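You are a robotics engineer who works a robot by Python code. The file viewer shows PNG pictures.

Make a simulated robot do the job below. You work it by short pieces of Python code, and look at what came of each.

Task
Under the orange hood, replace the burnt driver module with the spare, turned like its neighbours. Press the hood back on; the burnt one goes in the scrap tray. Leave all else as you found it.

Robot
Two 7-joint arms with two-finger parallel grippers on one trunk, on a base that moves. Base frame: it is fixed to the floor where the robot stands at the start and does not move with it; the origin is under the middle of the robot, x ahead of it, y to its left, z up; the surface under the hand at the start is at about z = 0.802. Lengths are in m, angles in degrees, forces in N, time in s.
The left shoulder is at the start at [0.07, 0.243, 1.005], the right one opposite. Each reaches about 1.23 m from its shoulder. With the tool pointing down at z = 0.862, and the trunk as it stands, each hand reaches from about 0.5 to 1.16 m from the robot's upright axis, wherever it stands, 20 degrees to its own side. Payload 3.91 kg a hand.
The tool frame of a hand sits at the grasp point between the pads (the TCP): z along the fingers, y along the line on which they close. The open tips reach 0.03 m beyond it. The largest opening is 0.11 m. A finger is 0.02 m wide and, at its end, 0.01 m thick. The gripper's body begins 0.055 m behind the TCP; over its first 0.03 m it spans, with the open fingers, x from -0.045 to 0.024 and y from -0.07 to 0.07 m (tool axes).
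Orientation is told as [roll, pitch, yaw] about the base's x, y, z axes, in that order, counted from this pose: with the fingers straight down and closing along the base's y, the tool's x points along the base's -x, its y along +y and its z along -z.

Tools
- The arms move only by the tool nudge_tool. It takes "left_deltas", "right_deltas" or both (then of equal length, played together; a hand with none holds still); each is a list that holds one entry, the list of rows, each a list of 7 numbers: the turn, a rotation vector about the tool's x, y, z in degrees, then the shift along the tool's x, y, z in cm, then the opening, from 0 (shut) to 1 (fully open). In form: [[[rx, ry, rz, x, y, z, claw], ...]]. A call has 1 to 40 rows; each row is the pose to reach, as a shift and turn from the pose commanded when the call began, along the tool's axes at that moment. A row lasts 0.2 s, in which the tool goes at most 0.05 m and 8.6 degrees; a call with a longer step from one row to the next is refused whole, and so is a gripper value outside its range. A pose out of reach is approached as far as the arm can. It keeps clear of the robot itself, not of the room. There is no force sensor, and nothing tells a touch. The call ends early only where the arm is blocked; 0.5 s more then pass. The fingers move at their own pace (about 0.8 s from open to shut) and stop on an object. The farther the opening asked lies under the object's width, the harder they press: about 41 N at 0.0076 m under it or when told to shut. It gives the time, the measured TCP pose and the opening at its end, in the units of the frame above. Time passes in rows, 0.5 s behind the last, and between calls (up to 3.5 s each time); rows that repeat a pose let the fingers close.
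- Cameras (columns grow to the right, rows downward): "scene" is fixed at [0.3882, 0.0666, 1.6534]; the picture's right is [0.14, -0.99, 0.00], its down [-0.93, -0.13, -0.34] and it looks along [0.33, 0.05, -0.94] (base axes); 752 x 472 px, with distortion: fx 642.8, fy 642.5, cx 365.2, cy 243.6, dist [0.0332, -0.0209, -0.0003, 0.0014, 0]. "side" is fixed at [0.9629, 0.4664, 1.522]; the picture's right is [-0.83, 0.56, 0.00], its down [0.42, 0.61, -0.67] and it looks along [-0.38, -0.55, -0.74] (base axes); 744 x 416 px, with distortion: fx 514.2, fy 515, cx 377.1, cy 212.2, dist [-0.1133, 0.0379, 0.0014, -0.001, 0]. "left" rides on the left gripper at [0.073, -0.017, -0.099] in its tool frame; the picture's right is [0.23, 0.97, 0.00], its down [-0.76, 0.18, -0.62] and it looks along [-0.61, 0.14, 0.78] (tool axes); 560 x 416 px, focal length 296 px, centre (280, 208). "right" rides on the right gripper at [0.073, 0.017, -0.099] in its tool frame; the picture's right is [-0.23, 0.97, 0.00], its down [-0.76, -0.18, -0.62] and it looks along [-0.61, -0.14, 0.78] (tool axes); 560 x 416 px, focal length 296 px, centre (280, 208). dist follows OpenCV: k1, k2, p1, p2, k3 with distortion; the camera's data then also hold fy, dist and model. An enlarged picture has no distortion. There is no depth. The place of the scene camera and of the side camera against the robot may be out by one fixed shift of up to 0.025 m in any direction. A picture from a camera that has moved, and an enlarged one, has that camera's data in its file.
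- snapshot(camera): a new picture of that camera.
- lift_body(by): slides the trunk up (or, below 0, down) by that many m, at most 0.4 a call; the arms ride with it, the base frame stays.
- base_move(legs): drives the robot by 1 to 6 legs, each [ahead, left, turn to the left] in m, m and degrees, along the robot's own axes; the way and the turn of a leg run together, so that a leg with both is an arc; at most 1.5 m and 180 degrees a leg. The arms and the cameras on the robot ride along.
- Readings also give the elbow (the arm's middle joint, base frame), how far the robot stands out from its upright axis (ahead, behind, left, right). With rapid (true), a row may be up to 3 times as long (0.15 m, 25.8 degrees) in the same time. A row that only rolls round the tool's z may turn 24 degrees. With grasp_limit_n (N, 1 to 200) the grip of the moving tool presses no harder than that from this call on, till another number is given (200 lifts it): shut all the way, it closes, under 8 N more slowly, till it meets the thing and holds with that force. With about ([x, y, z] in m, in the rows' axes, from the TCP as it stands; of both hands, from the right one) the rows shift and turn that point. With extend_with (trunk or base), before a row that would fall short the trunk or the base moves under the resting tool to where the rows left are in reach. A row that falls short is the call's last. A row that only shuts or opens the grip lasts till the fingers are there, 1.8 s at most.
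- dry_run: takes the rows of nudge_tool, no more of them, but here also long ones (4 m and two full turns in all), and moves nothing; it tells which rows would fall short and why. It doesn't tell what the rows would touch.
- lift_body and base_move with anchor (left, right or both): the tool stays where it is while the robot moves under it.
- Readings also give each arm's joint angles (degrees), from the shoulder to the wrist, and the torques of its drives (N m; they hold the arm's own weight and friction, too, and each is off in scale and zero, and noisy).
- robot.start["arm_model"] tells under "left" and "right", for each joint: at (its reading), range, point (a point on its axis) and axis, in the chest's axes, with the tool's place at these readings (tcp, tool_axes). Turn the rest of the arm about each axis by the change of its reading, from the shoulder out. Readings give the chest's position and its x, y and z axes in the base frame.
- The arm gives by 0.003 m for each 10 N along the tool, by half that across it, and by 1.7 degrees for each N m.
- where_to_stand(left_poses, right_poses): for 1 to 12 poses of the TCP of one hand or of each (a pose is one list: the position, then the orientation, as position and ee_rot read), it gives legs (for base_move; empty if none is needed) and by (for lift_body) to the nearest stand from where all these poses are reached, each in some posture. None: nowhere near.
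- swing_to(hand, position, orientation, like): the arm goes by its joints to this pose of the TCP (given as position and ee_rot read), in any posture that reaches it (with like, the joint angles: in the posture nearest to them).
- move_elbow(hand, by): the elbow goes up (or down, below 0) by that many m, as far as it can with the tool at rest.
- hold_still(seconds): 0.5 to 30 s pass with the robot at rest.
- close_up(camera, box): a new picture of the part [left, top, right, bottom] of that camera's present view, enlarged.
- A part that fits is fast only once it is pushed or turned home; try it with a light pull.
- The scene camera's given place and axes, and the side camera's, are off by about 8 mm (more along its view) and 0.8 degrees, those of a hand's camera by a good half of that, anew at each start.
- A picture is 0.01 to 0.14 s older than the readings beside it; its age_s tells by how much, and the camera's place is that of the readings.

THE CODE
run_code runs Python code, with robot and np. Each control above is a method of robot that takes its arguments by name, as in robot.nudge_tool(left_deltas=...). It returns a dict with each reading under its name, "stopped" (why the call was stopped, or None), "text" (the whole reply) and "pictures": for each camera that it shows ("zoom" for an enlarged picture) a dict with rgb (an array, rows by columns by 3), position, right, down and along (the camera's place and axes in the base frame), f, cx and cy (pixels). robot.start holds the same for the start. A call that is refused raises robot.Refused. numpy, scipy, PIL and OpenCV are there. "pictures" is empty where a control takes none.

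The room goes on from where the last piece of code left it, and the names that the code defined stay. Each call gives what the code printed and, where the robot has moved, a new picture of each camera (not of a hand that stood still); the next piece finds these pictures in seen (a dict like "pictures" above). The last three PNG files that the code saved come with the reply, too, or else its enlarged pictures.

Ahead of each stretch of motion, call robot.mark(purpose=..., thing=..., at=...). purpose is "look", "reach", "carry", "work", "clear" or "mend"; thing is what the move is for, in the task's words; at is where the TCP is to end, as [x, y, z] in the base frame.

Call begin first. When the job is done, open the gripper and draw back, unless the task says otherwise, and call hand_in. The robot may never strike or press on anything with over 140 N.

Request:
begin()

```text
The code runs in /workdir/runs/start0.
t: 0.0
left_position: [0.6776, 0.4245, 1.0108]
left_ee_rot: [0.0, 0.0, 0.0]
left_opening: 0.1099
left_joint angles: [82.0, 64.9, -56.7, 110.4, 95.8, -115.3, 45.7]
left_joint torques: [36.82, 2.13, 16.52, -2.59, 0.1, -0.5, -0.22]
left_elbow: [0.328, 0.7189, 0.9894]
right_position: [0.7208, -0.1701, 1.0608]
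right_ee_rot: [-0.2, 0.0, 0.0]
right_opening: 0.1099
right_joint angles: [92.2, 40.8, -64.4, 105.4, -81.0, 115.3, -113.1]
right_joint torques: [39.88, 1.95, 16.7, -2.56, 0.63, -0.24, -0.12]
right_elbow: [0.5008, -0.5727, 1.0365]
trunk travel left (down, up): [-0.45, 0.49]
robot x, y, heading: [0.0002, 0.0003, -0.0]
stands out: [0.78, 0.27, 0.815, 0.663]
chest position: [0.0092, 0.0011, 1.0033]
chest axes: [[1.0, 0.0, -0.0092], [0.0, 1.0, -0.0016], [0.0092, 0.0016, 1.0]]
at 0 s; pictures: scene, right, left, side
```

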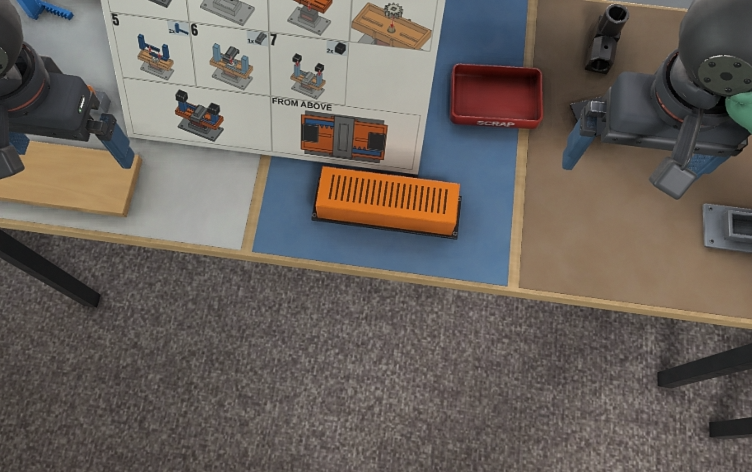

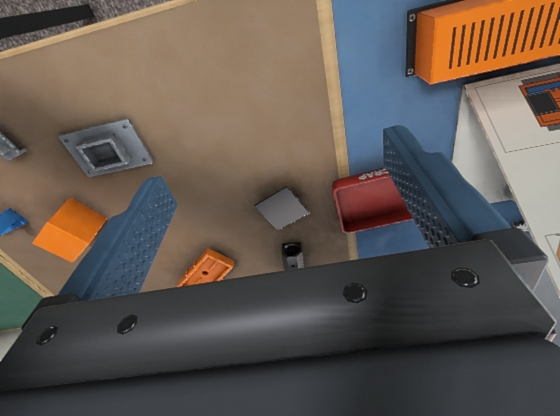

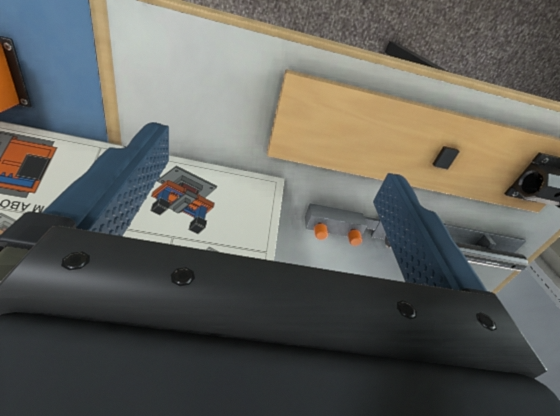

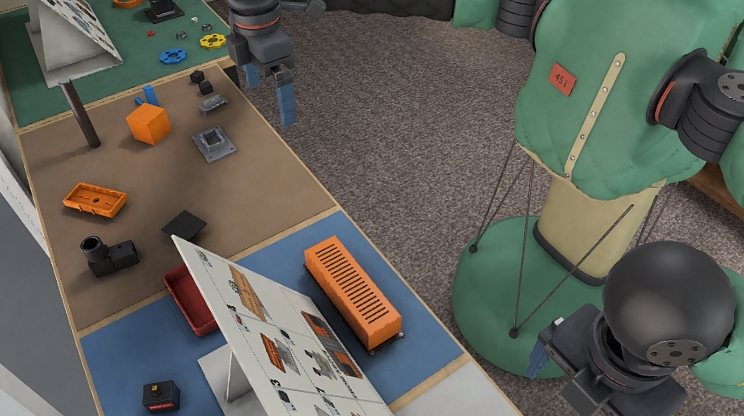

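```python
import os
print(os.getcwd())
print(robot.start.keys())
for k,v in robot.start['pictures'].items():
    print(k, {a:(b if a!='rgb' else b.shape) for a,b in v.items()})
print(robot.start['arm_model'])
from PIL import Image
def zoom(cam, box, name):
    r = robot.close_up(camera=cam, box=box)
    p = r['pictures']['zoom']
    Image.fromarray(p['rgb']).save(name)
    return p
z1=zoom('scene',[290,140,490,265],'z1.png')
z2=zoom('side',[120,360,210,416],'z2.png')
z3=zoom('side',[270,220,440,370],'z3.png')
print({a:(b if a!='rgb' else b.shape) for a,b in z1.items()})
```

```text
/workdir/runs/start0
dict_keys(['stopped', 'text', 't', 'left_position', 'left_ee_rot', 'left_opening', 'left_joint angles', 'left_joint torques', 'left_elbow', 'right_position', 'right_ee_rot', 'right_opening', 'right_joint angles', 'right_joint torques', 'right_elbow', 'trunk travel left (down, up)', 'robot x, y, heading', 'stands out', 'chest position', 'chest axes', 'pictures', 'arm_model'])
scene {'position': array([0.3882, 0.0666, 1.6534]), 'right': array([ 0.1379, -0.9904,  0.    ]), 'down': array([-0.9329, -0.1299, -0.336 ]), 'along': array([ 0.3327,  0.0463, -0.9419]), 'f': 642.8, 'cx': 365.2, 'cy': 243.6, 'fy': 642.5, 'dist': array([ 0.0332, -0.0209, -0.0003,  0.0014,  0.    ]), 'model': 'radial', 'age_s': 0.042, 'rgb': (472, 752, 3)}
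right {'position': array([ 0.6467, -0.1531,  1.1594]), 'right': array([ 0.2275,  0.9738, -0.0015]), 'down': array([ 0.761 , -0.1768,  0.6241]), 'along': array([ 0.6074, -0.1432, -0.7814]), 'f': 295.7, 'cx': 280.0, 'cy': 208.0, 'age_s': 0.039, 'rgb': (416, 560, 3)}
left {'position': array([0.6044, 0.4078, 1.1111]), 'right': array([-0.2285,  0.9736,  0.0013]), 'down': array([0.7618, 0.178 , 0.6229]), 'along': array([ 0.6062,  0.1433, -0.7823]), 'f': 295.7, 'cx': 280.0, 'cy': 208.0, 'age_s': 0.028, 'rgb': (416, 560, 3)}
side {'position': array([0.9629, 0.4664, 1.522 ]), 'right': array([-0.8255,  0.5644,  0.    ]), 'down': array([ 0.4185,  0.6121, -0.6709]), 'along': array([-0.3787, -0.5538, -0.7415]), 'f': 514.2, 'cx': 377.1, 'cy': 212.2, 'fy': 515.0, 'dist': array([-0.1133,  0.0379,  0.0014, -0.001 ,  0.    ]), 'model': 'radial', 'age_s': 0.029, 'rgb': (416, 744, 3)}
{'left': {'at': [82.02, 64.94, -56.73, 110.42, 95.82, -115.26, 45.74], 'range': [[-66.0, 170.0], [-23.0, 147.0], [-147.0, 147.0], [2.0, 144.0], [-164.0, 164.0], [-115.0, 115.0], [-172.0, 172.0]], 'point': [[0.0608, 0.1543, 0.0015], [0.0608, 0.2409, 0.0017], [0.1289, 0.3879, -0.007], [0.3184, 0.7177, -0.0107], [0.4433, 0.641, 0.0628], [0.6552, 0.4208, 0.2108], [0.6561, 0.421, 0.1558]], 'axis': [[0.0, -1.0, -0.0016], [0.1297, -0.0016, 0.9916], [-0.4199, -0.906, 0.0535], [0.3843, -0.2309, -0.8939], [-0.624, 0.6486, -0.4358], [-0.7158, -0.6982, -0.0141], [-0.0171, -0.0026, 0.9999]], 'slides': [False, False, False, False, False, False, False], 'tcp': [0.6584, 0.4213, 0.0208], 'tool_axes': [[-0.9999, -0.0004, -0.0171], [-0.0004, 1.0, 0.0026], [0.0171, 0.0026, -0.9999]]}, 'right': {'at': [92.19, 40.82, -64.4, 105.4, -81.01, 115.29, -113.1], 'range': [[-66.0, 170.0], [-23.0, 147.0], [-147.0, 147.0], [2.0, 144.0], [-164.0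, 164.0], [-115.0, 115.0], [-172.0, 172.0]], 'point': [[0.0608, -0.1575, 0.0011], [0.0608, -0.2441, 0.0009], [0.1834, -0.3502, 0.0066], [0.4907, -0.5724, 0.0368], [0.5788, -0.4563, 0.112], [0.6967, -0.1743, 0.2596], [0.6977, -0.1742, 0.2046]], 'axis': [[0.0, -1.0, -0.0016], [0.0473, 0.0016, -0.9989], [0.7559, -0.6538, 0.0348], [-0.3248, -0.3284, 0.887], [0.3473, 0.8309, 0.4348], [-0.9196, 0.3925, -0.0154], [0.0175, 0.0018, -0.9998]], 'slides': [False, False, False, False, False, False, False], 'tcp': [0.7, -0.1739, 0.0697], 'tool_axes': [[-0.9998, 0.0001, -0.0175], [0.0001, 1.0, 0.0018], [0.0175, 0.0018, -0.9998]]}}
{'position': array([0.3882, 0.0666, 1.6534]), 'right': array([ 0.1379, -0.9904,  0.    ]), 'down': array([-0.9329, -0.1299, -0.336 ]), 'along': array([ 0.3327,  0.0463, -0.9419]), 'f': 2419.9, 'cx': 283.1, 'cy': 390.4, 'age_s': 0.042, 'rgb': (472, 752, 3)}
at 0 s; pictures: z1.png, z2.png, z3.png
```

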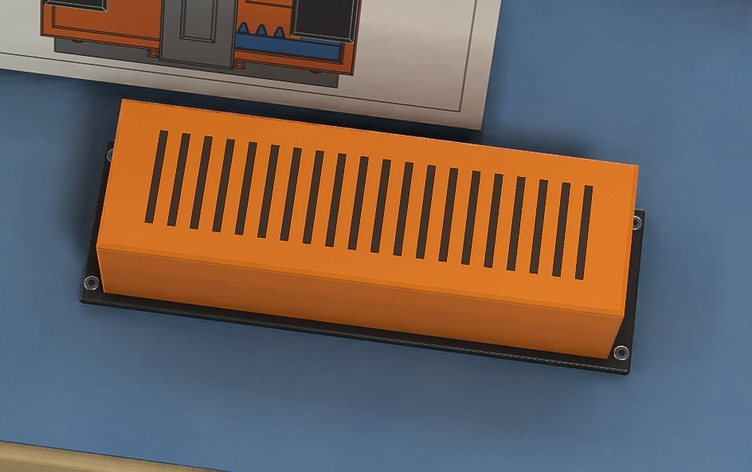

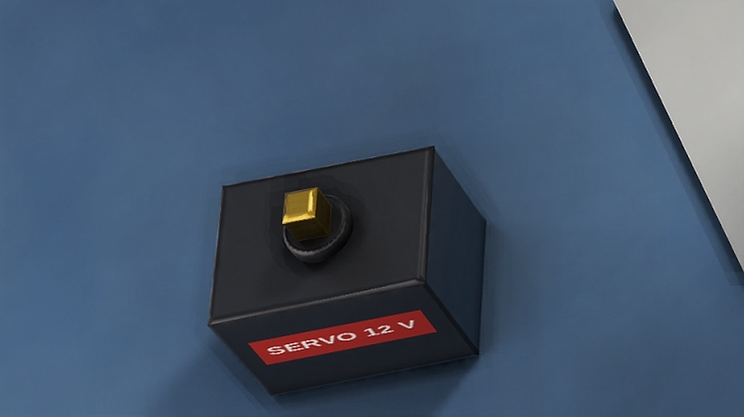

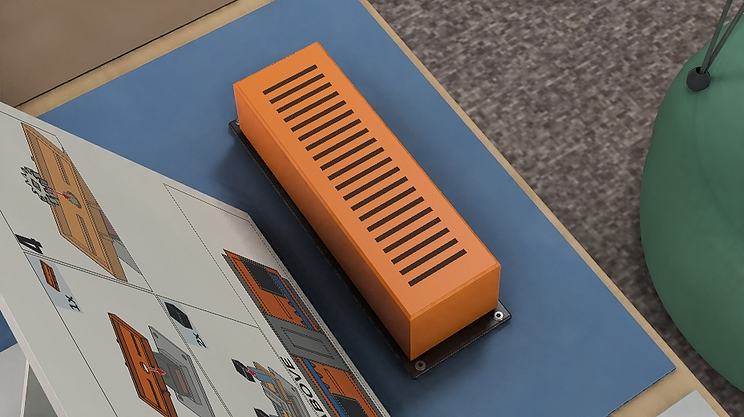

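```python
z=zoom('scene',[420,0,670,157],'z1.png')
z=zoom('side',[0,150,260,416],'z2.png')
z=zoom('side',[100,40,300,180],'z3.png')
```

```text
at 0 s; pictures: z1.png, z2.png, z3.png
```

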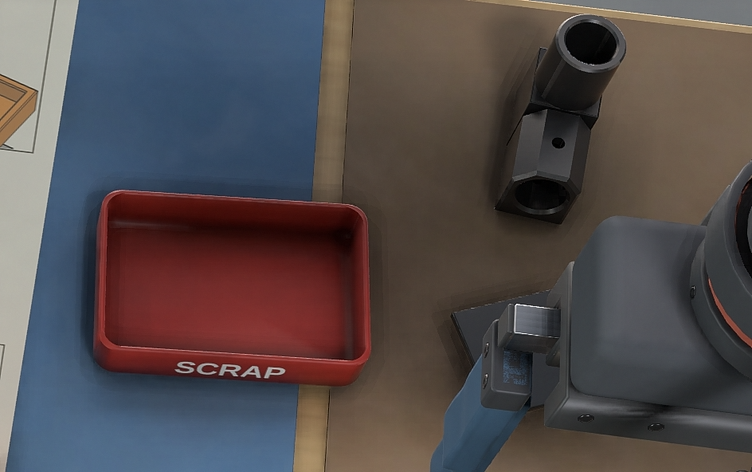

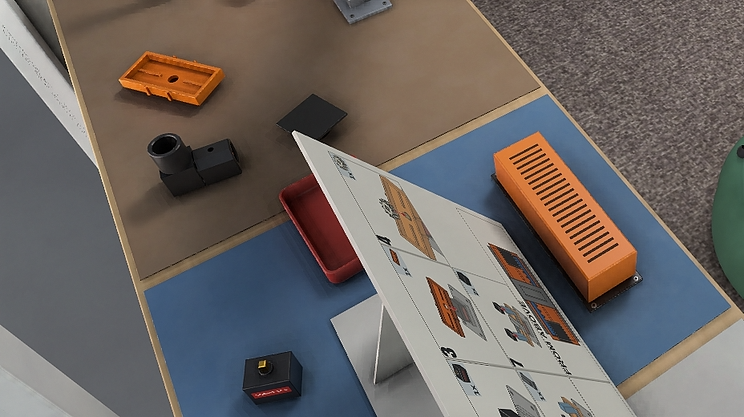

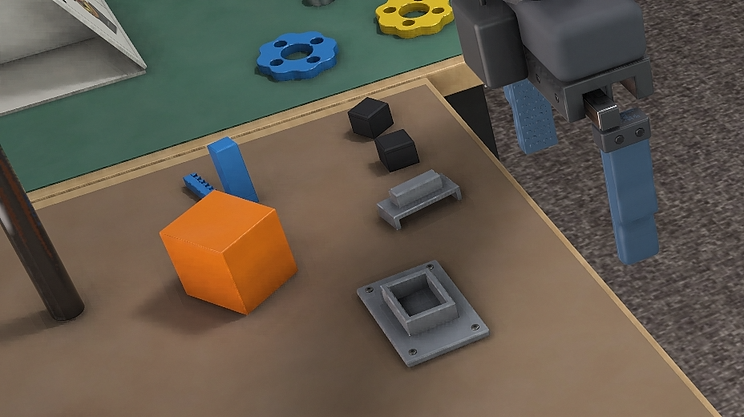

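```python
z=zoom('left',[260,60,560,290],'z4.png')
z=zoom('scene',[0,0,440,276],'z5.png')
z=zoom('right',[330,0,560,260],'z6.png')
```

```text
at 0 s; pictures: z4.png, z5.png, z6.png
```

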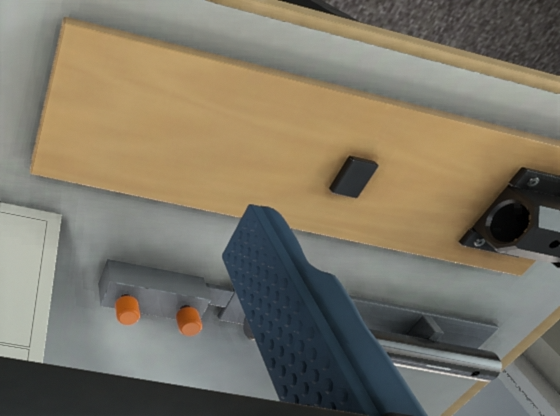

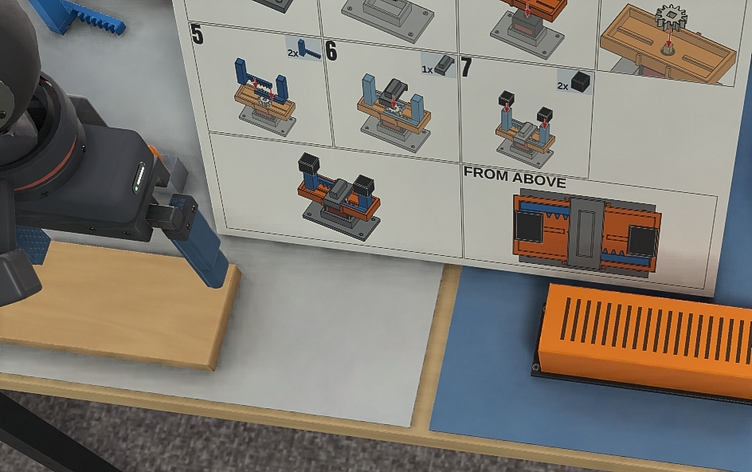

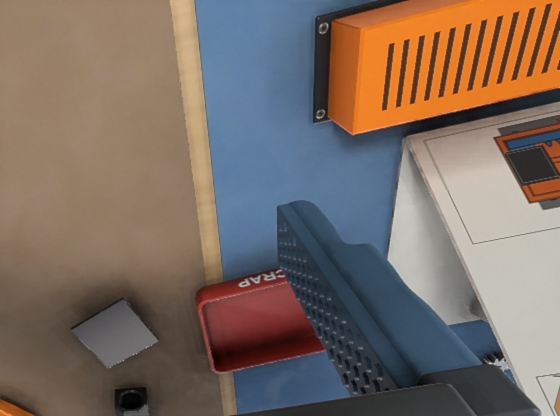

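```python
import cv2
from scipy.spatial.transform import Rotation as Rot
np.set_printoptions(precision=4, suppress=True, linewidth=150)
def ray(p, uv):
    u,v = uv
    fx=p['f']; fy=p.get('fy',fx)
    if 'dist' in p and p['dist'] is not None:
        K=np.array([[fx,0,p['cx']],[0,fy,p['cy']],[0,0,1]])
        x,y=cv2.undistortPoints(np.array([[[u,v]]],float),K,np.array(p['dist'],float))[0,0]
    else:
        x=(u-p['cx'])/fx; y=(v-p['cy'])/fy
    d=np.array(p['right'])*x+np.array(p['down'])*y+np.array(p['along'])
    return np.array(p['position'],float), d/np.linalg.norm(d)
def onz(p,uv,z):
    o,d=ray(p,uv); return o+d*(z-o[2])/d[2]
def tri(obs):
    A=np.zeros((3,3)); b=np.zeros(3); R=[]
    for p,uv in obs:
        o,d=ray(p,uv); M=np.eye(3)-np.outer(d,d); A+=M; b+=M@o; R.append((o,M))
    X=np.linalg.solve(A,b)
    return X,[round(float(np.linalg.norm(M@(X-o))),4) for o,M in R]
def proj(p,X):
    d=np.array(X)-p['position']
    x,y,z=d@p['right'],d@p['down'],d@p['along']
    x/=z;y/=z
    if 'dist' in p:
        k1,k2,p1,p2,k3=p['dist']; r2=x*x+y*y
        s=1+k1*r2+k2*r2**2+k3*r2**3
        x,y=x*s+2*p1*x*y+p2*(r2+2*x*x), y*s+p1*(r2+2*y*y)+2*p2*x*y
    return np.array([p['cx']+p['f']*x,p['cy']+p.get('fy',p['f'])*y])
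S0=robot.start['pictures']
zs=zoom('scene',[290,140,490,265],'a1.png')
zd=zoom('side',[270,220,440,370],'a2.png')
zr=zoom('right',[390,0,560,126],'a3.png')
zl=zoom('left',[0,10,160,129],'a4.png')
for n,a,b in [('farL',(122,99),(411,317)),('farR',(638,165),(233,84)),('nearR',(624,316),(319,42)),('nearL',(97,246),(501,266)),('screw nearL',(91,283),(498,316))]:
    print(n,tri([(zs,a),(zd,b)]))
```

```text
farL (array([0.7692, 0.1727, 0.8739]), [0.0059, 0.0059])
farR (array([ 0.7707, -0.0123,  0.8704]), [0.0056, 0.0056])
nearR (array([ 0.7126, -0.0125,  0.8691]), [0.0052, 0.0052])
nearL (array([0.7128, 0.1728, 0.8704]), [0.0057, 0.0057])
screw nearL (array([0.7158, 0.178 , 0.8277]), [0.0064, 0.0064])
at 0 s; pictures: a2.png, a3.png, a4.png
```

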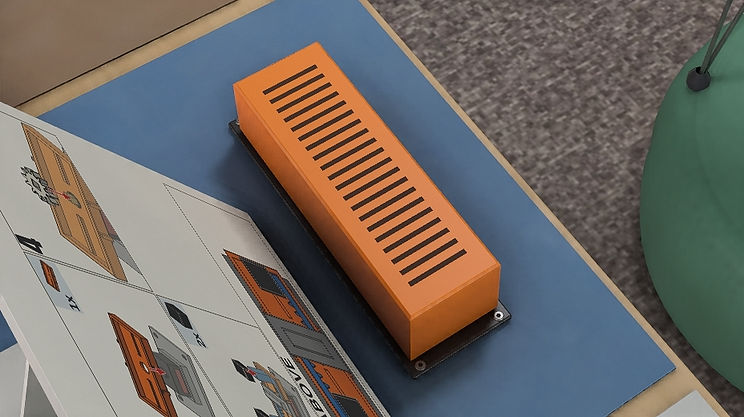

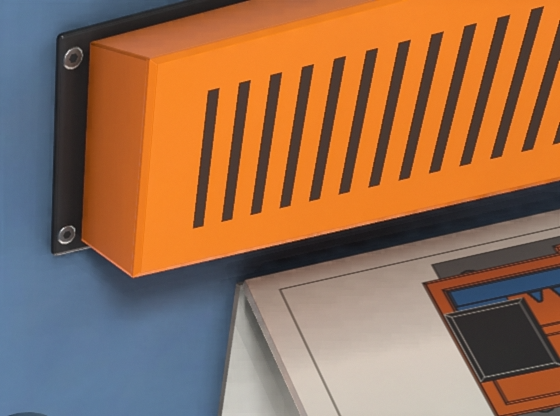

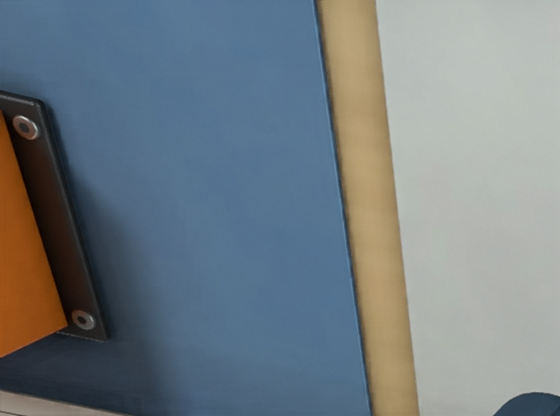

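```python
for z in (0.802,0.808,0.812):
    print('z',z)
    print(' R nearR screw',onz(zr,(72,57),z),' farR',onz(zr,(66,235),z))
    print(' L nearL screw',onz(zl,(25,127),z),' farL',onz(zl,(82,319),z))
    print(' S nearR',onz(zs,(621,353),z),'farR',onz(zs,(636,223),z),'nearL',onz(zs,(91,283),z),'farL',onz(zs,(111,155),z))
    print(' D nearL',onz(zd,(498,316),z),'farL',onz(zd,(420,365),z))
for z in (0.845,0.85,0.855,0.86):
    print(z,onz(zr,(149,58),z),onz(zr,(133,277),z),onz(zs,(624,316),z),onz(zs,(638,165),z))
print(tri([(zr,(149,58)),(zs,(624,316))]),tri([(zr,(149,58)),(zd,(319,42))]))
z=zoom('scene',[100,90,300,215],'a1.png'); zb=z
z=zoom('side',[150,220,420,416],'a2.png'); zb2=z
z=zoom('left',[0,100,300,323],'a3.png'); zb3=z
```

```text
z 0.802
 R nearR screw [ 0.7125 -0.0309  0.802 ]  farR [ 0.7655 -0.0306  0.802 ]
 L nearL screw [0.7145 0.1734 0.802 ]  farL [0.7667 0.1731 0.802 ]
 S nearR [ 0.7212 -0.0152  0.802 ] farR [ 0.775 -0.016  0.802] nearL [0.7217 0.1866 0.802 ] farL [0.7755 0.1877 0.802 ]
 D nearL [0.7104 0.1617 0.802 ] farL [0.7635 0.1617 0.802 ]
z 0.808
 R nearR screw [ 0.7114 -0.0329  0.808 ]  farR [ 0.7635 -0.0327  0.808 ]
 L nearL screw [0.7124 0.178  0.808 ]  farL [0.7635 0.1777 0.808 ]
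 S nearR [ 0.7189 -0.0146  0.808 ] farR [ 0.7723 -0.0154  0.808 ] nearL [0.7194 0.1858 0.808 ] farL [0.7728 0.1869 0.808 ]
 D nearL [0.7125 0.1643 0.808 ] farL [0.7652 0.1642 0.808 ]
z 0.812
 R nearR screw [ 0.7107 -0.0343  0.812 ]  farR [ 0.7621 -0.0341  0.812 ]
 L nearL screw [0.711 0.181 0.812]  farL [0.7614 0.1807 0.812 ]
 S nearR [ 0.7173 -0.0142  0.812 ] farR [ 0.7704 -0.015   0.812 ] nearL [0.7178 0.1852 0.812 ] farL [0.771  0.1863 0.812 ]
 D nearL [0.7139 0.166  0.812 ] farL [0.7663 0.1659 0.812 ]
0.845 [ 0.7096 -0.0251  0.845 ] [ 0.7685 -0.0247  0.845 ] [ 0.7187 -0.0108  0.845 ] [ 0.7787 -0.0105  0.845 ]
0.85 [ 0.7086 -0.0272  0.85  ] [ 0.7665 -0.0268  0.85  ] [ 0.7166 -0.0104  0.85  ] [ 0.7762 -0.01    0.85  ]
0.855 [ 0.7076 -0.0292  0.855 ] [ 0.7646 -0.0288  0.855 ] [ 0.7146 -0.0099  0.855 ] [ 0.7738 -0.0095  0.855 ]
0.86 [ 0.7066 -0.0312  0.86  ] [ 0.7627 -0.0309  0.86  ] [ 0.7125 -0.0094  0.86  ] [ 0.7714 -0.0091  0.86  ]
(array([ 0.7193, -0.0147,  0.8273]), [0.0066, 0.0066]) (array([ 0.7085, -0.0289,  0.8534]), [0.0007, 0.0007])
at 0 s; pictures: a1.png, a2.png, a3.png
```

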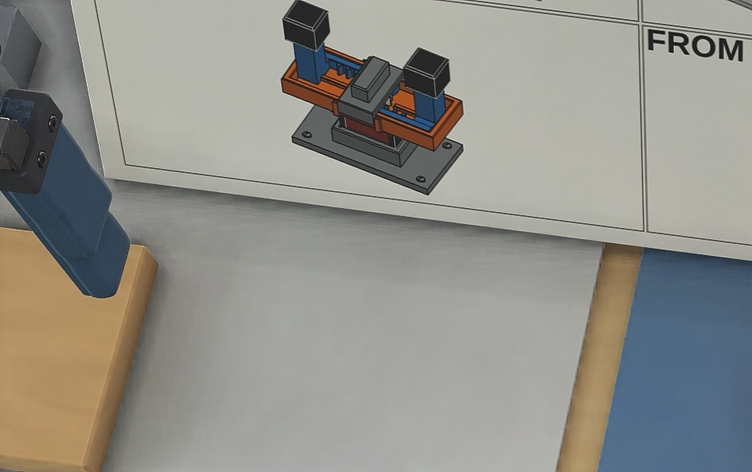

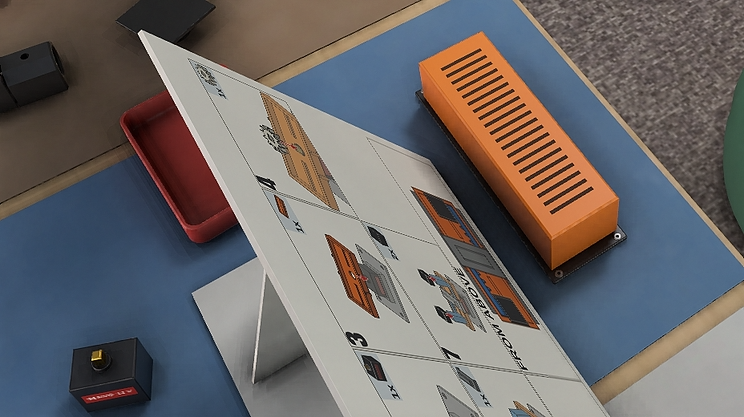

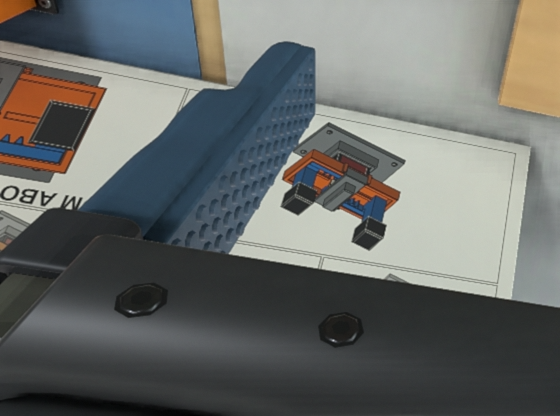

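```python
zf1=zoom('scene',[540,110,680,198],'a1.png')
zf2=zoom('side',[220,55,350,128],'a2.png')
zf3=zoom('scene',[60,100,185,178],'a3.png')
```

```text
at 0 s; pictures: a1.png, a2.png, a3.png
```

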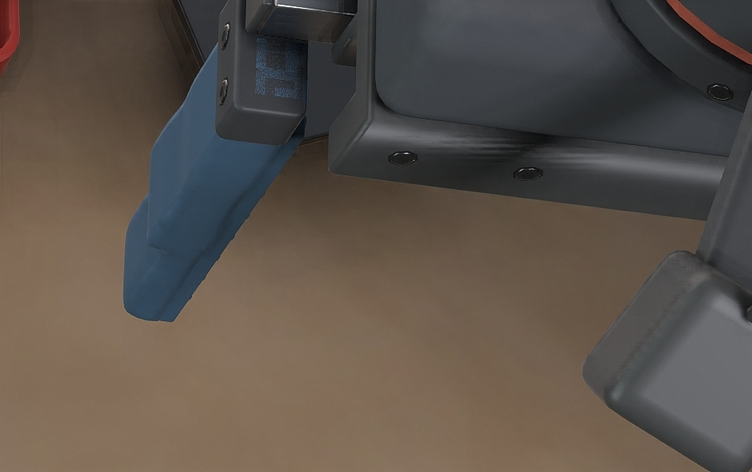

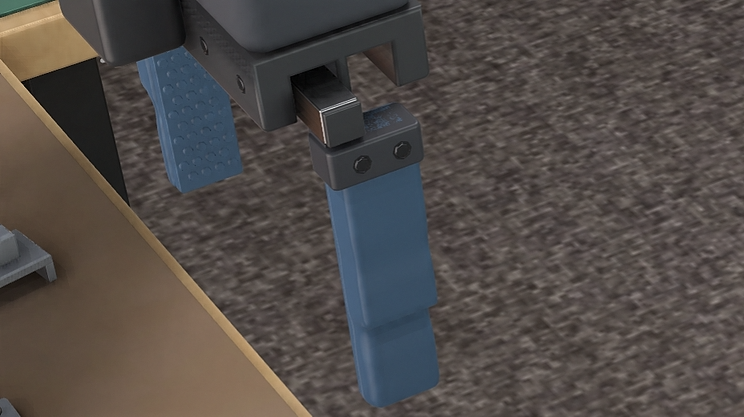

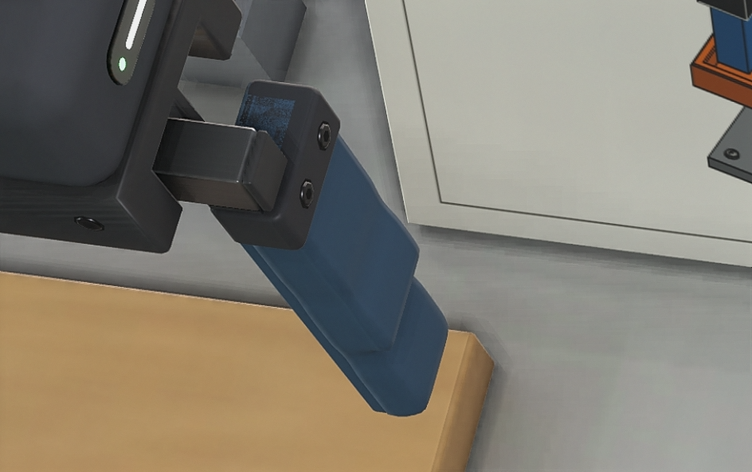

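```python
from scipy.optimize import least_squares
R0=np.diag([-1.,1,-1])
def toolR(e): return Rot.from_euler('xyz',e,degrees=True).as_matrix()@R0
def camM(p): return np.array([p['right'],p['down'],p['along']],float).T
def corr(p,c):
    # c: 6 numbers, shift and rotvec in the camera's own axes
    M=camM(p); q=dict(p)
    q['position']=np.array(p['position'])+M@c[:3]
    M2=M@Rot.from_rotvec(c[3:]).as_matrix()
    q['right'],q['down'],q['along']=M2.T
    return q
zrf=zoom('right',[120,110,440,348],'a1.png')
ztr=zoom('scene',[420,0,670,157],'a4.png')
zsd=zoom('side',[0,150,260,416],'a4.png')
zr6=zoom('right',[330,0,560,260],'a4.png')
zrt1=zoom('right',[125,160,205,220],'a2.png')
zrt2=zoom('right',[360,115,440,175],'a3.png')
pr=np.array(robot.start['right_position']); pl=np.array(robot.start['left_position'])
RR=toolR(robot.start['right_ee_rot'])
for s in (-1,1):
  for x in (-0.01,0.01):
    X=pr+RR@np.array([x,s*0.055,0.03])
    print(s,x,proj(zrt1 if s<0 else zrt2,X), proj(zf1,X), proj(zf2,X))
```

```text
-1 -0.01 [432.2471 289.8153] [760.9252 349.512 ] [215.0731 234.451 ]
-1 0.01 [317.5092  77.7382] [763.4619 440.5895] [276.3385 212.2467]
1 -0.01 [235.9951 321.3689] [204.6548 281.814 ] [388.5347 429.9844]
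1 0.01 [237.8152  59.4665] [201.7719 371.5097] [452.8706 404.1643]
at 0 s; pictures: a4.png, a2.png, a3.png
```

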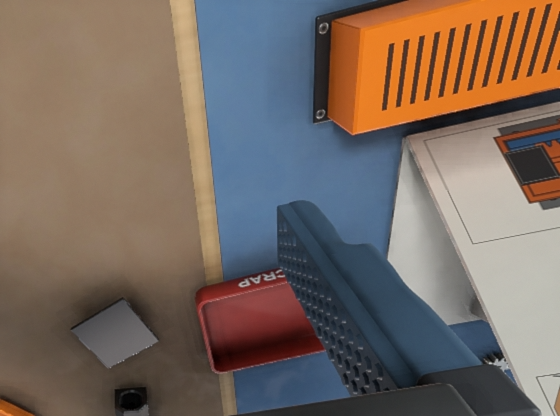

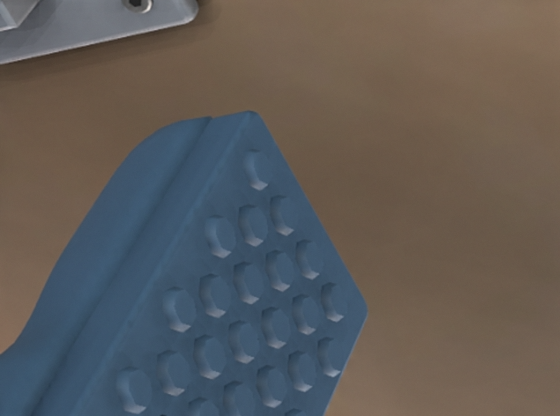

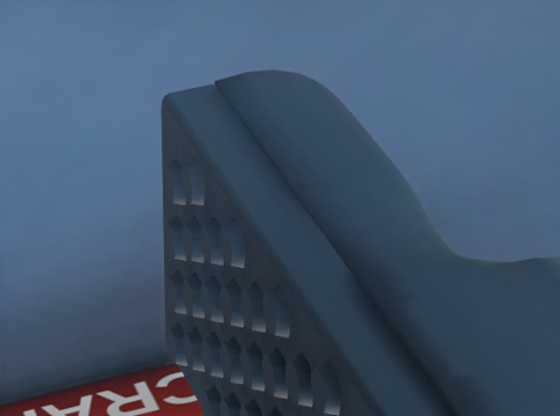

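```python
zlt1=zoom('left',[120,110,200,170],'a1.png')
zlt2=zoom('left',[350,160,430,220],'a2.png')
ztr2=zoom('right',[320,155,440,244],'a3.png')
```

```text
at 0 s; pictures: a1.png, a2.png, a3.png
```

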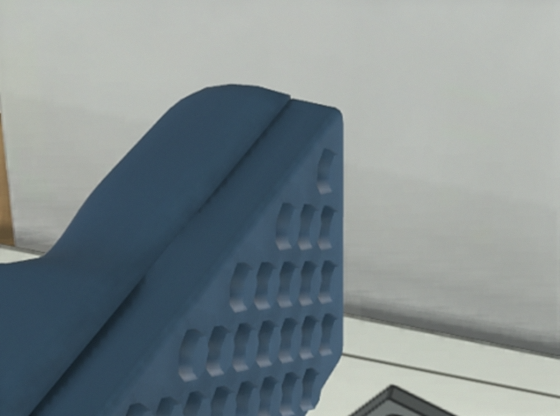

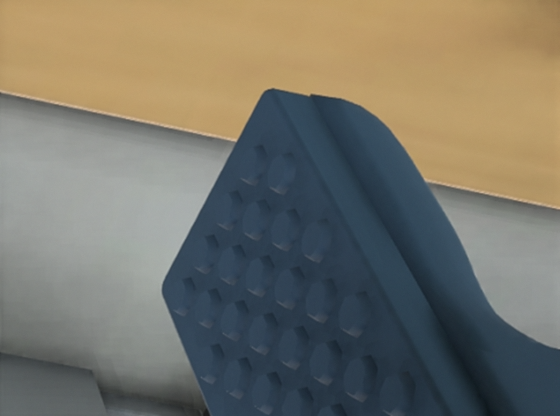

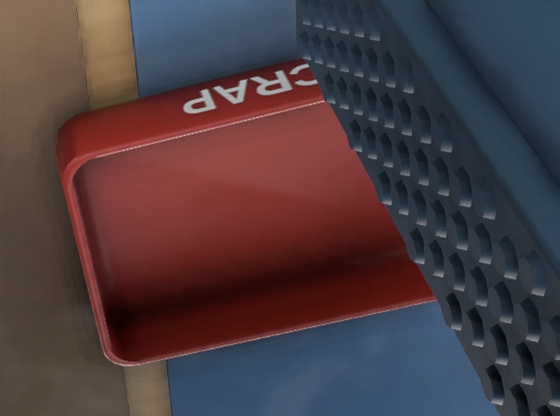

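```python
CAMS=['scene','side','left','right']
OBS=[]  # (cam, pic, uv, point name or fixed xyz, sigma px)
PRI={}  # name -> (xyz, sig xyz)
def ob(cam,p,uv,pt,sig=None):
    if sig is None: sig=max(1.5,0.45*p['f']/{'scene':642.8,'side':514.2,'left':295.7,'right':295.7}[cam])
    OBS.append((cam,{k:v for k,v in p.items() if k!='rgb'},np.array(uv,float),pt,sig))
RL=toolR(robot.start['left_ee_rot'])
def rt(x,y,z): return pr+RR@np.array([x,y,z])
def lt(x,y,z): return pl+RL@np.array([x,y,z])
w=0.0095
ob('right',zrt1,(254,108),rt(w,-.055,.03),8); ob('right',zrt1,(369,312),rt(-w,-.055,.03),8)
ob('right',zrt2,(162,95),rt(w,.055,.03),8); ob('right',zrt2,(165,358),rt(-w,.055,.03),8)
ob('left',zlt1,(343,110),lt(w,-.055,.03),8); ob('left',zlt1,(343,358),lt(-w,-.055,.03),8)
ob('left',zlt2,(267,87),lt(w,.055,.03),8); ob('left',zlt2,(160,291),lt(-w,.055,.03),8)
ob('scene',zf1,(174,321),rt(w,.055,.03),6); ob('scene',zf3,(374,411),lt(w,-.055,.03),6)
ob('side',zf2,(182,193),rt(-w,-.055,.03),5); ob('side',zf2,(243,173),rt(w,-.055,.03),5)
for n,a,b in [('hFL',(122,99),(411,317)),('hFR',(638,165),(233,84)),('hNR',(624,316),(319,42)),('hNL',(97,246),(501,266)),('sNL',(91,283),(498,316)),('sFL',(111,155),(420,365))]:
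    ob('scene',zs,a,n); ob('side',zd,b,n)
ob('right',zr,(149,58),'hNR'); ob('right',zr,(133,277),'hFR')
ob('right',zr,(72,57),'sNR'); ob('right',zr,(66,235),'sFR'); ob('scene',zs,(621,353),'sNR'); ob('scene',zs,(636,223),'sFR')
ob('left',zl,(25,127),'sNL'); ob('left',zl,(82,319),'sFL')
ob('scene',zs,(481,129),'bBR',3); ob('side',zb2,(430,160),'bBR',3); ob('right',zr,(245,283),'bBR',4)
ob('scene',zb,(104,178),'bBL',3); ob('left',zb3,(530,146),'bBL',2)
# mat corners (table level)
ob('scene',S0['scene'],(508,286),'mR',1); ob('side',S0['side'],(341,211),'mR',1)
ob('scene',S0['scene'],(252,251),'mL',1); ob('side',S0['side'],(466,353),'mL',1)
ob('scene',S0['scene'],(126,215),'wNR',1.5); ob('left',S0['left'],(287,70),'wNR',1.5)
for n in ('mR','mL'): PRI[n]=(np.array([0.7,0,0.803]),np.array([9,9,0.003]))
def solve():
    names=sorted({o[3] for o in OBS if isinstance(o[3],str)})
    x0=[np.zeros(27)]
    for n in names:
        l=[(o[1],o[2]) for o in OBS if isinstance(o[3],str) and o[3]==n]
        x0.append(tri(l)[0] if len(l)>1 else onz(*l[0],PRI[n][0][2]))
    x0=np.concatenate(x0)
    def f(x):
        r=[]; C={c:x[6*i:6*i+6] for i,c in enumerate(CAMS)}; sh=x[24:27]
        for cam,p,uv,pt,sig in OBS:
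            X=x[27+3*names.index(pt):30+3*names.index(pt)] if isinstance(pt,str) else pt
            q=corr(p,C[cam])
            if cam in('scene','side'): q['position']=q['position']+sh
            r+=list((proj(q,X)-uv)/sig)
        for c in CAMS:
            k=1 if c in('scene','side') else 0.55
            r+=list(C[c][:3]/(k*np.array([.005,.005,.008])))+list(C[c][3:]/(k*np.radians(0.5)))
        r+=list(sh/0.012)
        for n,(m,s) in PRI.items():
            if n in names: r+=list((x[27+3*names.index(n):30+3*names.index(n)]-m)/s)
        return np.array(r)
    s=least_squares(f,x0,loss='soft_l1',f_scale=2,x_scale=0.01)
    global CC,SH,PT
    CC={c:s.x[6*i:6*i+6] for i,c in enumerate(CAMS)}; SH=s.x[24:27]
    PT={n:s.x[27+3*i:30+3*i] for i,n in enumerate(names)}
    r=f(s.x)[:2*len(OBS)].reshape(-1,2)
    for o,e in zip(OBS,r):
        if np.abs(e).max()>2: print('big',o[0],o[2],o[3],e)
    for c in CAMS: print(c,CC[c][:3]*1000,np.degrees(CC[c][3:]))
    print('shift',SH,'rms',np.sqrt((r**2).mean()))
def fix(cam,p):
    q=corr(p,CC[cam])
    if cam in('scene','side'): q['position']=q['position']+SH
    return q
solve()
for n,v in PT.items(): print(n,v)
```

```text
scene [ 3.1877 -0.6608  2.8536] [-0.2397  0.4866 -0.1108]
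side [3.0863 1.7859 0.5497] [0.0416 0.1169 0.0988]
left [ 0.2657 -1.3462 -1.9319] [ 0.095  -0.3332 -0.0693]
right [ 4.2141 -1.8678 -0.4058] [0.0692 0.2414 0.005 ]
shift [-0.0022 -0.0014 -0.0145] rms 0.39893698476657563
bBL [0.7899 0.455  0.8104]
bBR [0.7929 0.0354 0.806 ]
hFL [0.7648 0.1658 0.8508]
hFR [ 0.7658 -0.0205  0.8489]
hNL [0.7081 0.166  0.8478]
hNR [ 0.7077 -0.0207  0.848 ]
mL [0.6478 0.2488 0.8008]
mR [ 0.648  -0.103   0.7994]
sFL [0.763  0.1718 0.8054]
sFR [ 0.7627 -0.0262  0.8063]
sNL [0.7114 0.1713 0.8041]
sNR [ 0.7109 -0.0257  0.804 ]
wNR [0.6729 0.4293 0.8045]
at 0 s; pictures: none, as the robot has not moved
```

```python
o,d=ray(fix('side',zb2),(140,33)); print('board top',o+d*(0.035-o[1])/d[1])
for uv in [(105,191),(367,206),(368,362),(98,346)]:
    print('tray',onz(fix('scene',ztr),uv,0.825))
print(tri([(fix('scene',ztr),(367,206)),(fix('right',ztr2),(110,365)),(fix('side',zb2),(118,118))]))
z=zoom('right',[240,170,330,237],'a1.png')
z=zoom('left',[410,130,490,190],'a2.png')
z=zoom('side',[150,195,230,255],'a3.png')
```

```text
board top [0.9432 0.035  1.0632]
tray [0.9696 0.003  0.825 ]
tray [ 0.9794 -0.1257  0.825 ]
tray [ 0.8919 -0.1303  0.825 ]
tray [ 0.8822 -0.0017  0.825 ]
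(array([ 0.9783, -0.1243,  0.8243]), [0.0019, 0.0018, 0.0002])
at 0 s; pictures: a1.png, a2.png, a3.png
```

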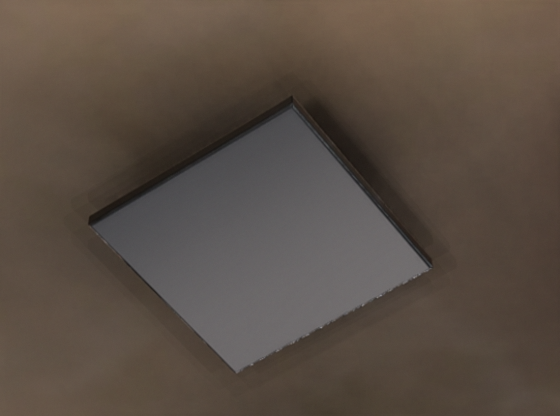

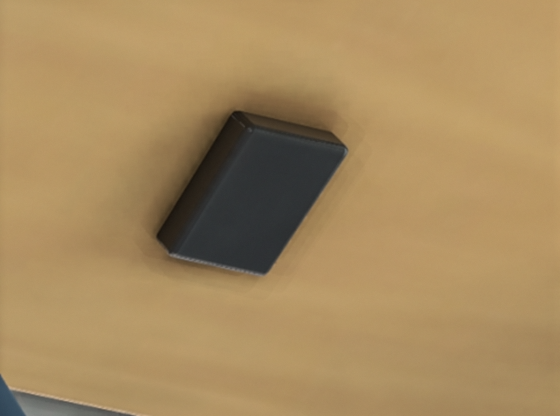

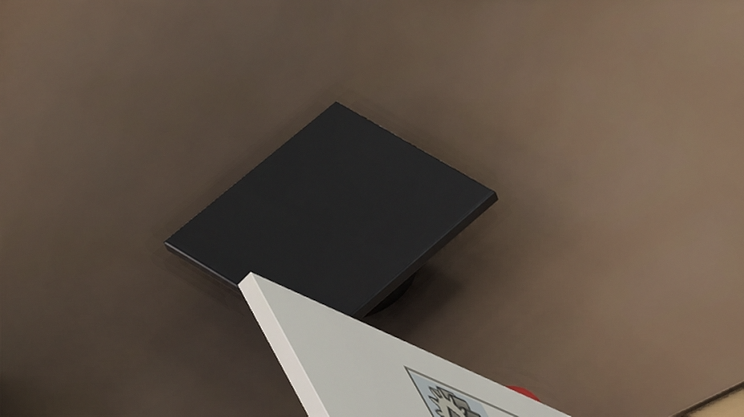

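```python
from scipy.spatial.transform import Slerp
from scipy.interpolate import CubicSpline, PchipInterpolator
CMD={'left':[pl.copy(),RL.copy(),1.0],'right':[pr.copy(),RR.copy(),1.0]}
LAST=robot.start
def rows_from(hand,poses):
    p0,Rr,_=CMD[hand]; rows=[]
    for p,R,c in poses:
        rv=np.degrees(Rot.from_matrix(Rr.T@R).as_rotvec())
        rows.append([float(a) for a in list(rv)+list(Rr.T@(np.array(p)-p0)*100)+[min(1,max(0,c))]])
    return rows
def path(hand,wps,v=0.04,w=7.5,nmin=3,ease=True):
    """wps: list of (pos, euler or None, opening in m or None); flowing path through them"""
    p0,Rr,c0=CMD[hand]; P=[p0];Rs=[Rr];C=[c0]
    for p,e,c in wps:
        P.append(np.array(p,float)); Rs.append(Rs[-1] if e is None else (toolR(e) if np.ndim(e)==1 else e)); C.append(C[-1] if c is None else c/0.11)
    P=np.array(P)
    seg=[max(np.linalg.norm(P[i+1]-P[i])/v,np.degrees(Rot.from_matrix(Rs[i].T@Rs[i+1]).magnitude())/w,1e-3) for i in range(len(P)-1)]
    T=np.concatenate([[0],np.cumsum(seg)])
    sp=PchipInterpolator(T,P) if len(P)>2 else (lambda t:P[0]+(P[1]-P[0])*t/T[-1])
    sl=Slerp(T,Rot.from_matrix(np.array(Rs)))
    n=max(nmin,int(np.ceil(T[-1]))+(2 if ease else 0))
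    while True:
        wts=np.ones(n)
        if ease and n>=3:
            wts[0]=0.5; wts[-1]=0.35
            if n>=5: wts[-2]=0.75; wts[1]=0.85
        ts=np.minimum(np.cumsum(wts)/wts.sum()*T[-1],T[-1])
        poses=[(np.array(sp(t)),sl(t).as_matrix(),float(np.interp(t,T,C))) for t in ts]
        al=[(p0,Rr,c0)]+poses
        if all(np.linalg.norm(a[0]-b[0])<0.049 and np.degrees(Rot.from_matrix(a[1].T@b[1]).magnitude())<8.4 for a,b in zip(al,al[1:])): return poses
        n+=1
def show(r,hands=('left','right')):
    print('t',r.get('t'),'stopped',r['stopped'])
    for h in hands:
        print(h,r[h+'_position'],r[h+'_ee_rot'],'open',r[h+'_opening'],'\n   q',r[h+'_joint angles'],'tau',r[h+'_joint torques'])
def go(left=None,right=None,dry=False,**kw):
    global LAST
    a={}
    if left and right:
        n=max(len(left),len(right)); left=left+[left[-1]]*(n-len(left)); right=right+[right[-1]]*(n-len(right))
    if left: a['left_deltas']=[rows_from('left',left)]
    if right: a['right_deltas']=[rows_from('right',right)]
    if dry:
        r=robot.dry_run(**a); print(len(left or right),'rows;',r['text']); return r
    r=robot.nudge_tool(**a,**kw); LAST=r
    for h,ps in (('left',left),('right',right)):
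        if ps:
            CMD[h]=[np.array(ps[-1][0]),ps[-1][1],ps[-1][2]]
    show(r,[h for h,ps in (('left',left),('right',right)) if ps])
    if r['stopped']: print(r['text'])
    return r
HC=np.array([0.7365,0.0727])
pa=path('left',[([0.715,0.20,0.975],[0,0,-62],0.095),([HC[0],HC[1],0.915],[0,0,-90],0.085)])
go(left=pa,dry=True)
go(left=pa+[(np.array([HC[0],HC[1],0.85]),toolR([0,0,-90]),0.8)],dry=True)
```

```text
14 rows; every row is in reach
15 rows; every row is in reach
at 0 s; pictures: scene, side
```

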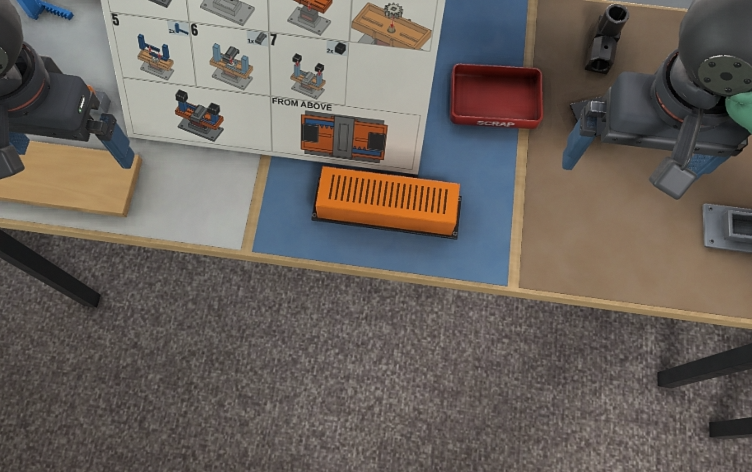

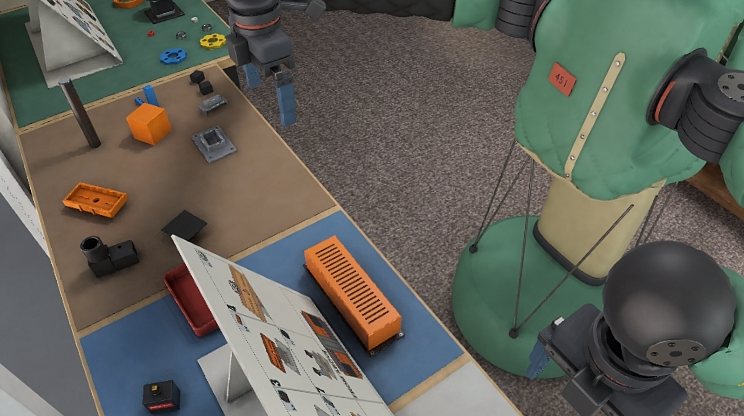

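```python
robot.mark(purpose='reach',thing='orange hood',at=[HC[0],HC[1],0.85])
r=go(left=pa)
```

```text
t 4.3 stopped None
left [0.7344, 0.0701, 0.9169] [0.0, 0.1, -90.0] open 0.0855 
   q [91.3, 35.2, -79.8, 106.3, 93.6, -100.0, -18.4] tau [49.92, -2.28, 19.1, -3.31, 0.07, -0.57, -0.29]
at 4 s; pictures: scene, left, side
```

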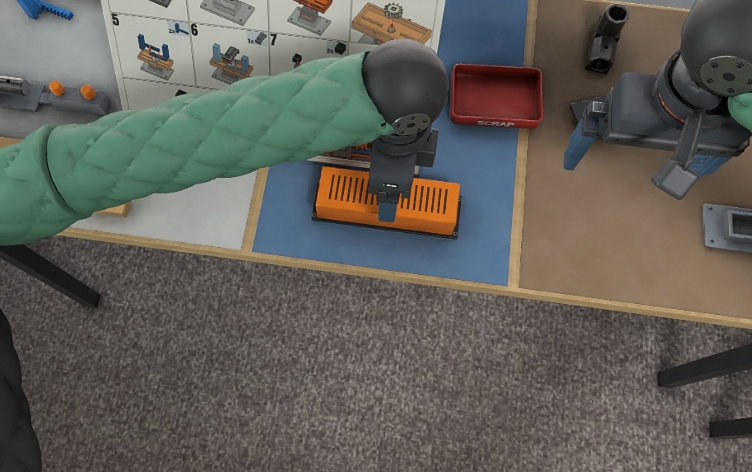

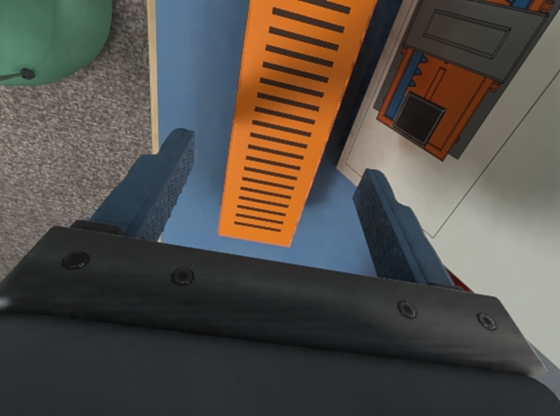

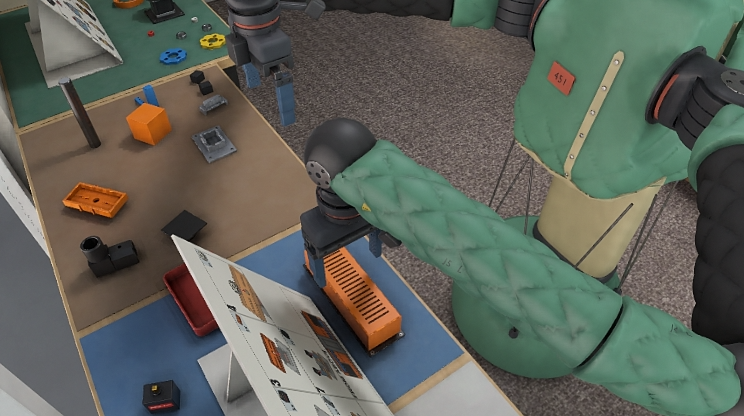

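```python
L1=seen['left']; print({k:v for k,v in L1.items() if k!='rgb'})
zl1=zoom('left',[190,150,350,269],'a1.png')
r=robot.snapshot(camera='left'); print(r['text'])
for n in ('hNR','hFR','bBR'): print(n,proj(fix('left',zl1),PT[n]))
for uv in [(249,2),(377,2),(218,235),(291,247)]: print(onz(fix('left',L1),uv,0.849))
```

```text
{'position': array([0.7178, 0.1413, 1.0155]), 'right': array([ 0.9736,  0.2283, -0.001 ]), 'down': array([ 0.1794, -0.7621,  0.6222]), 'along': array([ 0.1413, -0.6058, -0.7829]), 'f': 295.7, 'cx': 280.0, 'cy': 208.0, 'age_s': 0.036}
taken
hNR [110.2164 288.5499]
hFR [362.8993 333.5838]
bBR [531.491   55.1194]
[0.7048 0.1301 0.849 ]
[0.7627 0.1435 0.849 ]
[ 0.7055 -0.0229  0.849 ]
[ 0.7641 -0.0226  0.849 ]
at 4 s; pictures: a1.png
```

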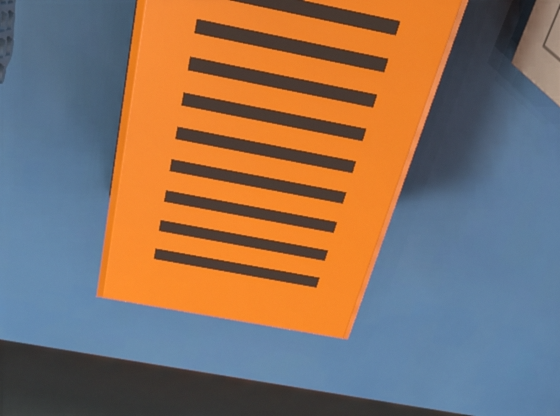

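```python
ob('left',zl1,(97,297),'hNR'); ob('left',zl1,(349,339),'hFR')
ps=path('left',[([HC[0],HC[1]+0.002,0.848],None,0.078)],v=0.025)
ps+=[(ps[-1][0],ps[-1][1],0.0)]
r=go(left=ps)
```

```text
t 6.7 stopped None
left [0.7349, 0.0736, 0.85] [-0.1, 0.1, -90.0] open 0.0577 
   q [88.5, 36.0, -82.8, 107.1, 90.4, -96.3, -18.9] tau [50.21, -2.69, 19.25, -3.44, -0.51, 0.02, -0.32]
at 7 s; pictures: scene, left, side
```

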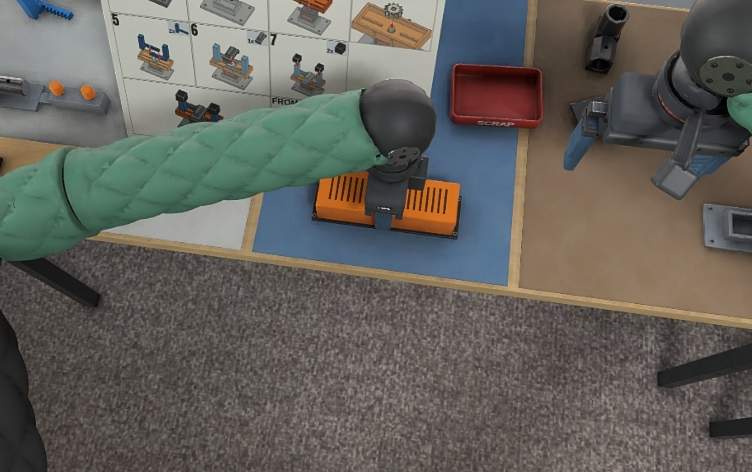

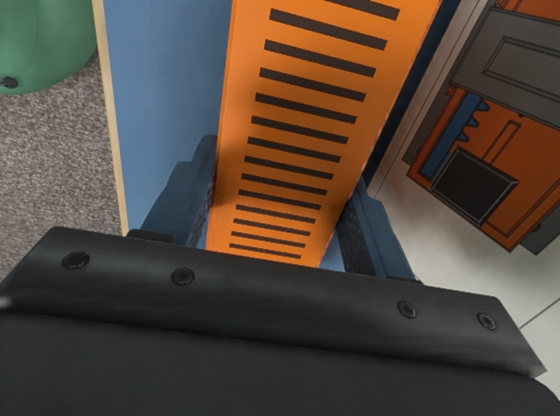

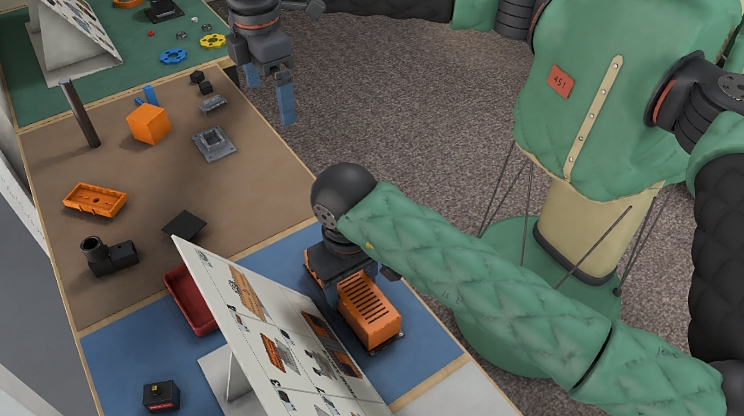

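```python
HOOD_CMD=[CMD['left'][0].copy(),CMD['left'][1].copy()]
HOOD_READ=(np.array(r['left_position']),r['left_ee_rot'],r['left_joint torques'])
L_grip=seen['left']; S_grip=seen['scene']; D_grip=seen['side']
zs_grip=zoom('scene',[290,140,490,265],'g1.png'); zd_grip=zoom('side',[270,220,440,370],'g2.png')
robot.mark(purpose='work',thing='orange hood',at=[0.735,0.0736,0.92])
p0=CMD['left'][0]; R=CMD['left'][1]
ps=[(p0+[0,0,dz],R,0.0) for dz in (0.003,0.007,0.012,0.019,0.029,0.042,0.057,0.07)]
r=go(left=ps)
```

```text
t 8.7 stopped None
left [0.7354, 0.0742, 0.9198] [-0.3, 0.2, -89.8] open 0.0577 
   q [92.0, 35.4, -79.5, 106.1, 94.6, -100.7, -18.7] tau [50.46, -3.5, 18.96, -2.86, 0.12, -0.49, -0.27]
at 9 s; pictures: scene, left, side, g1.png, g2.png
```

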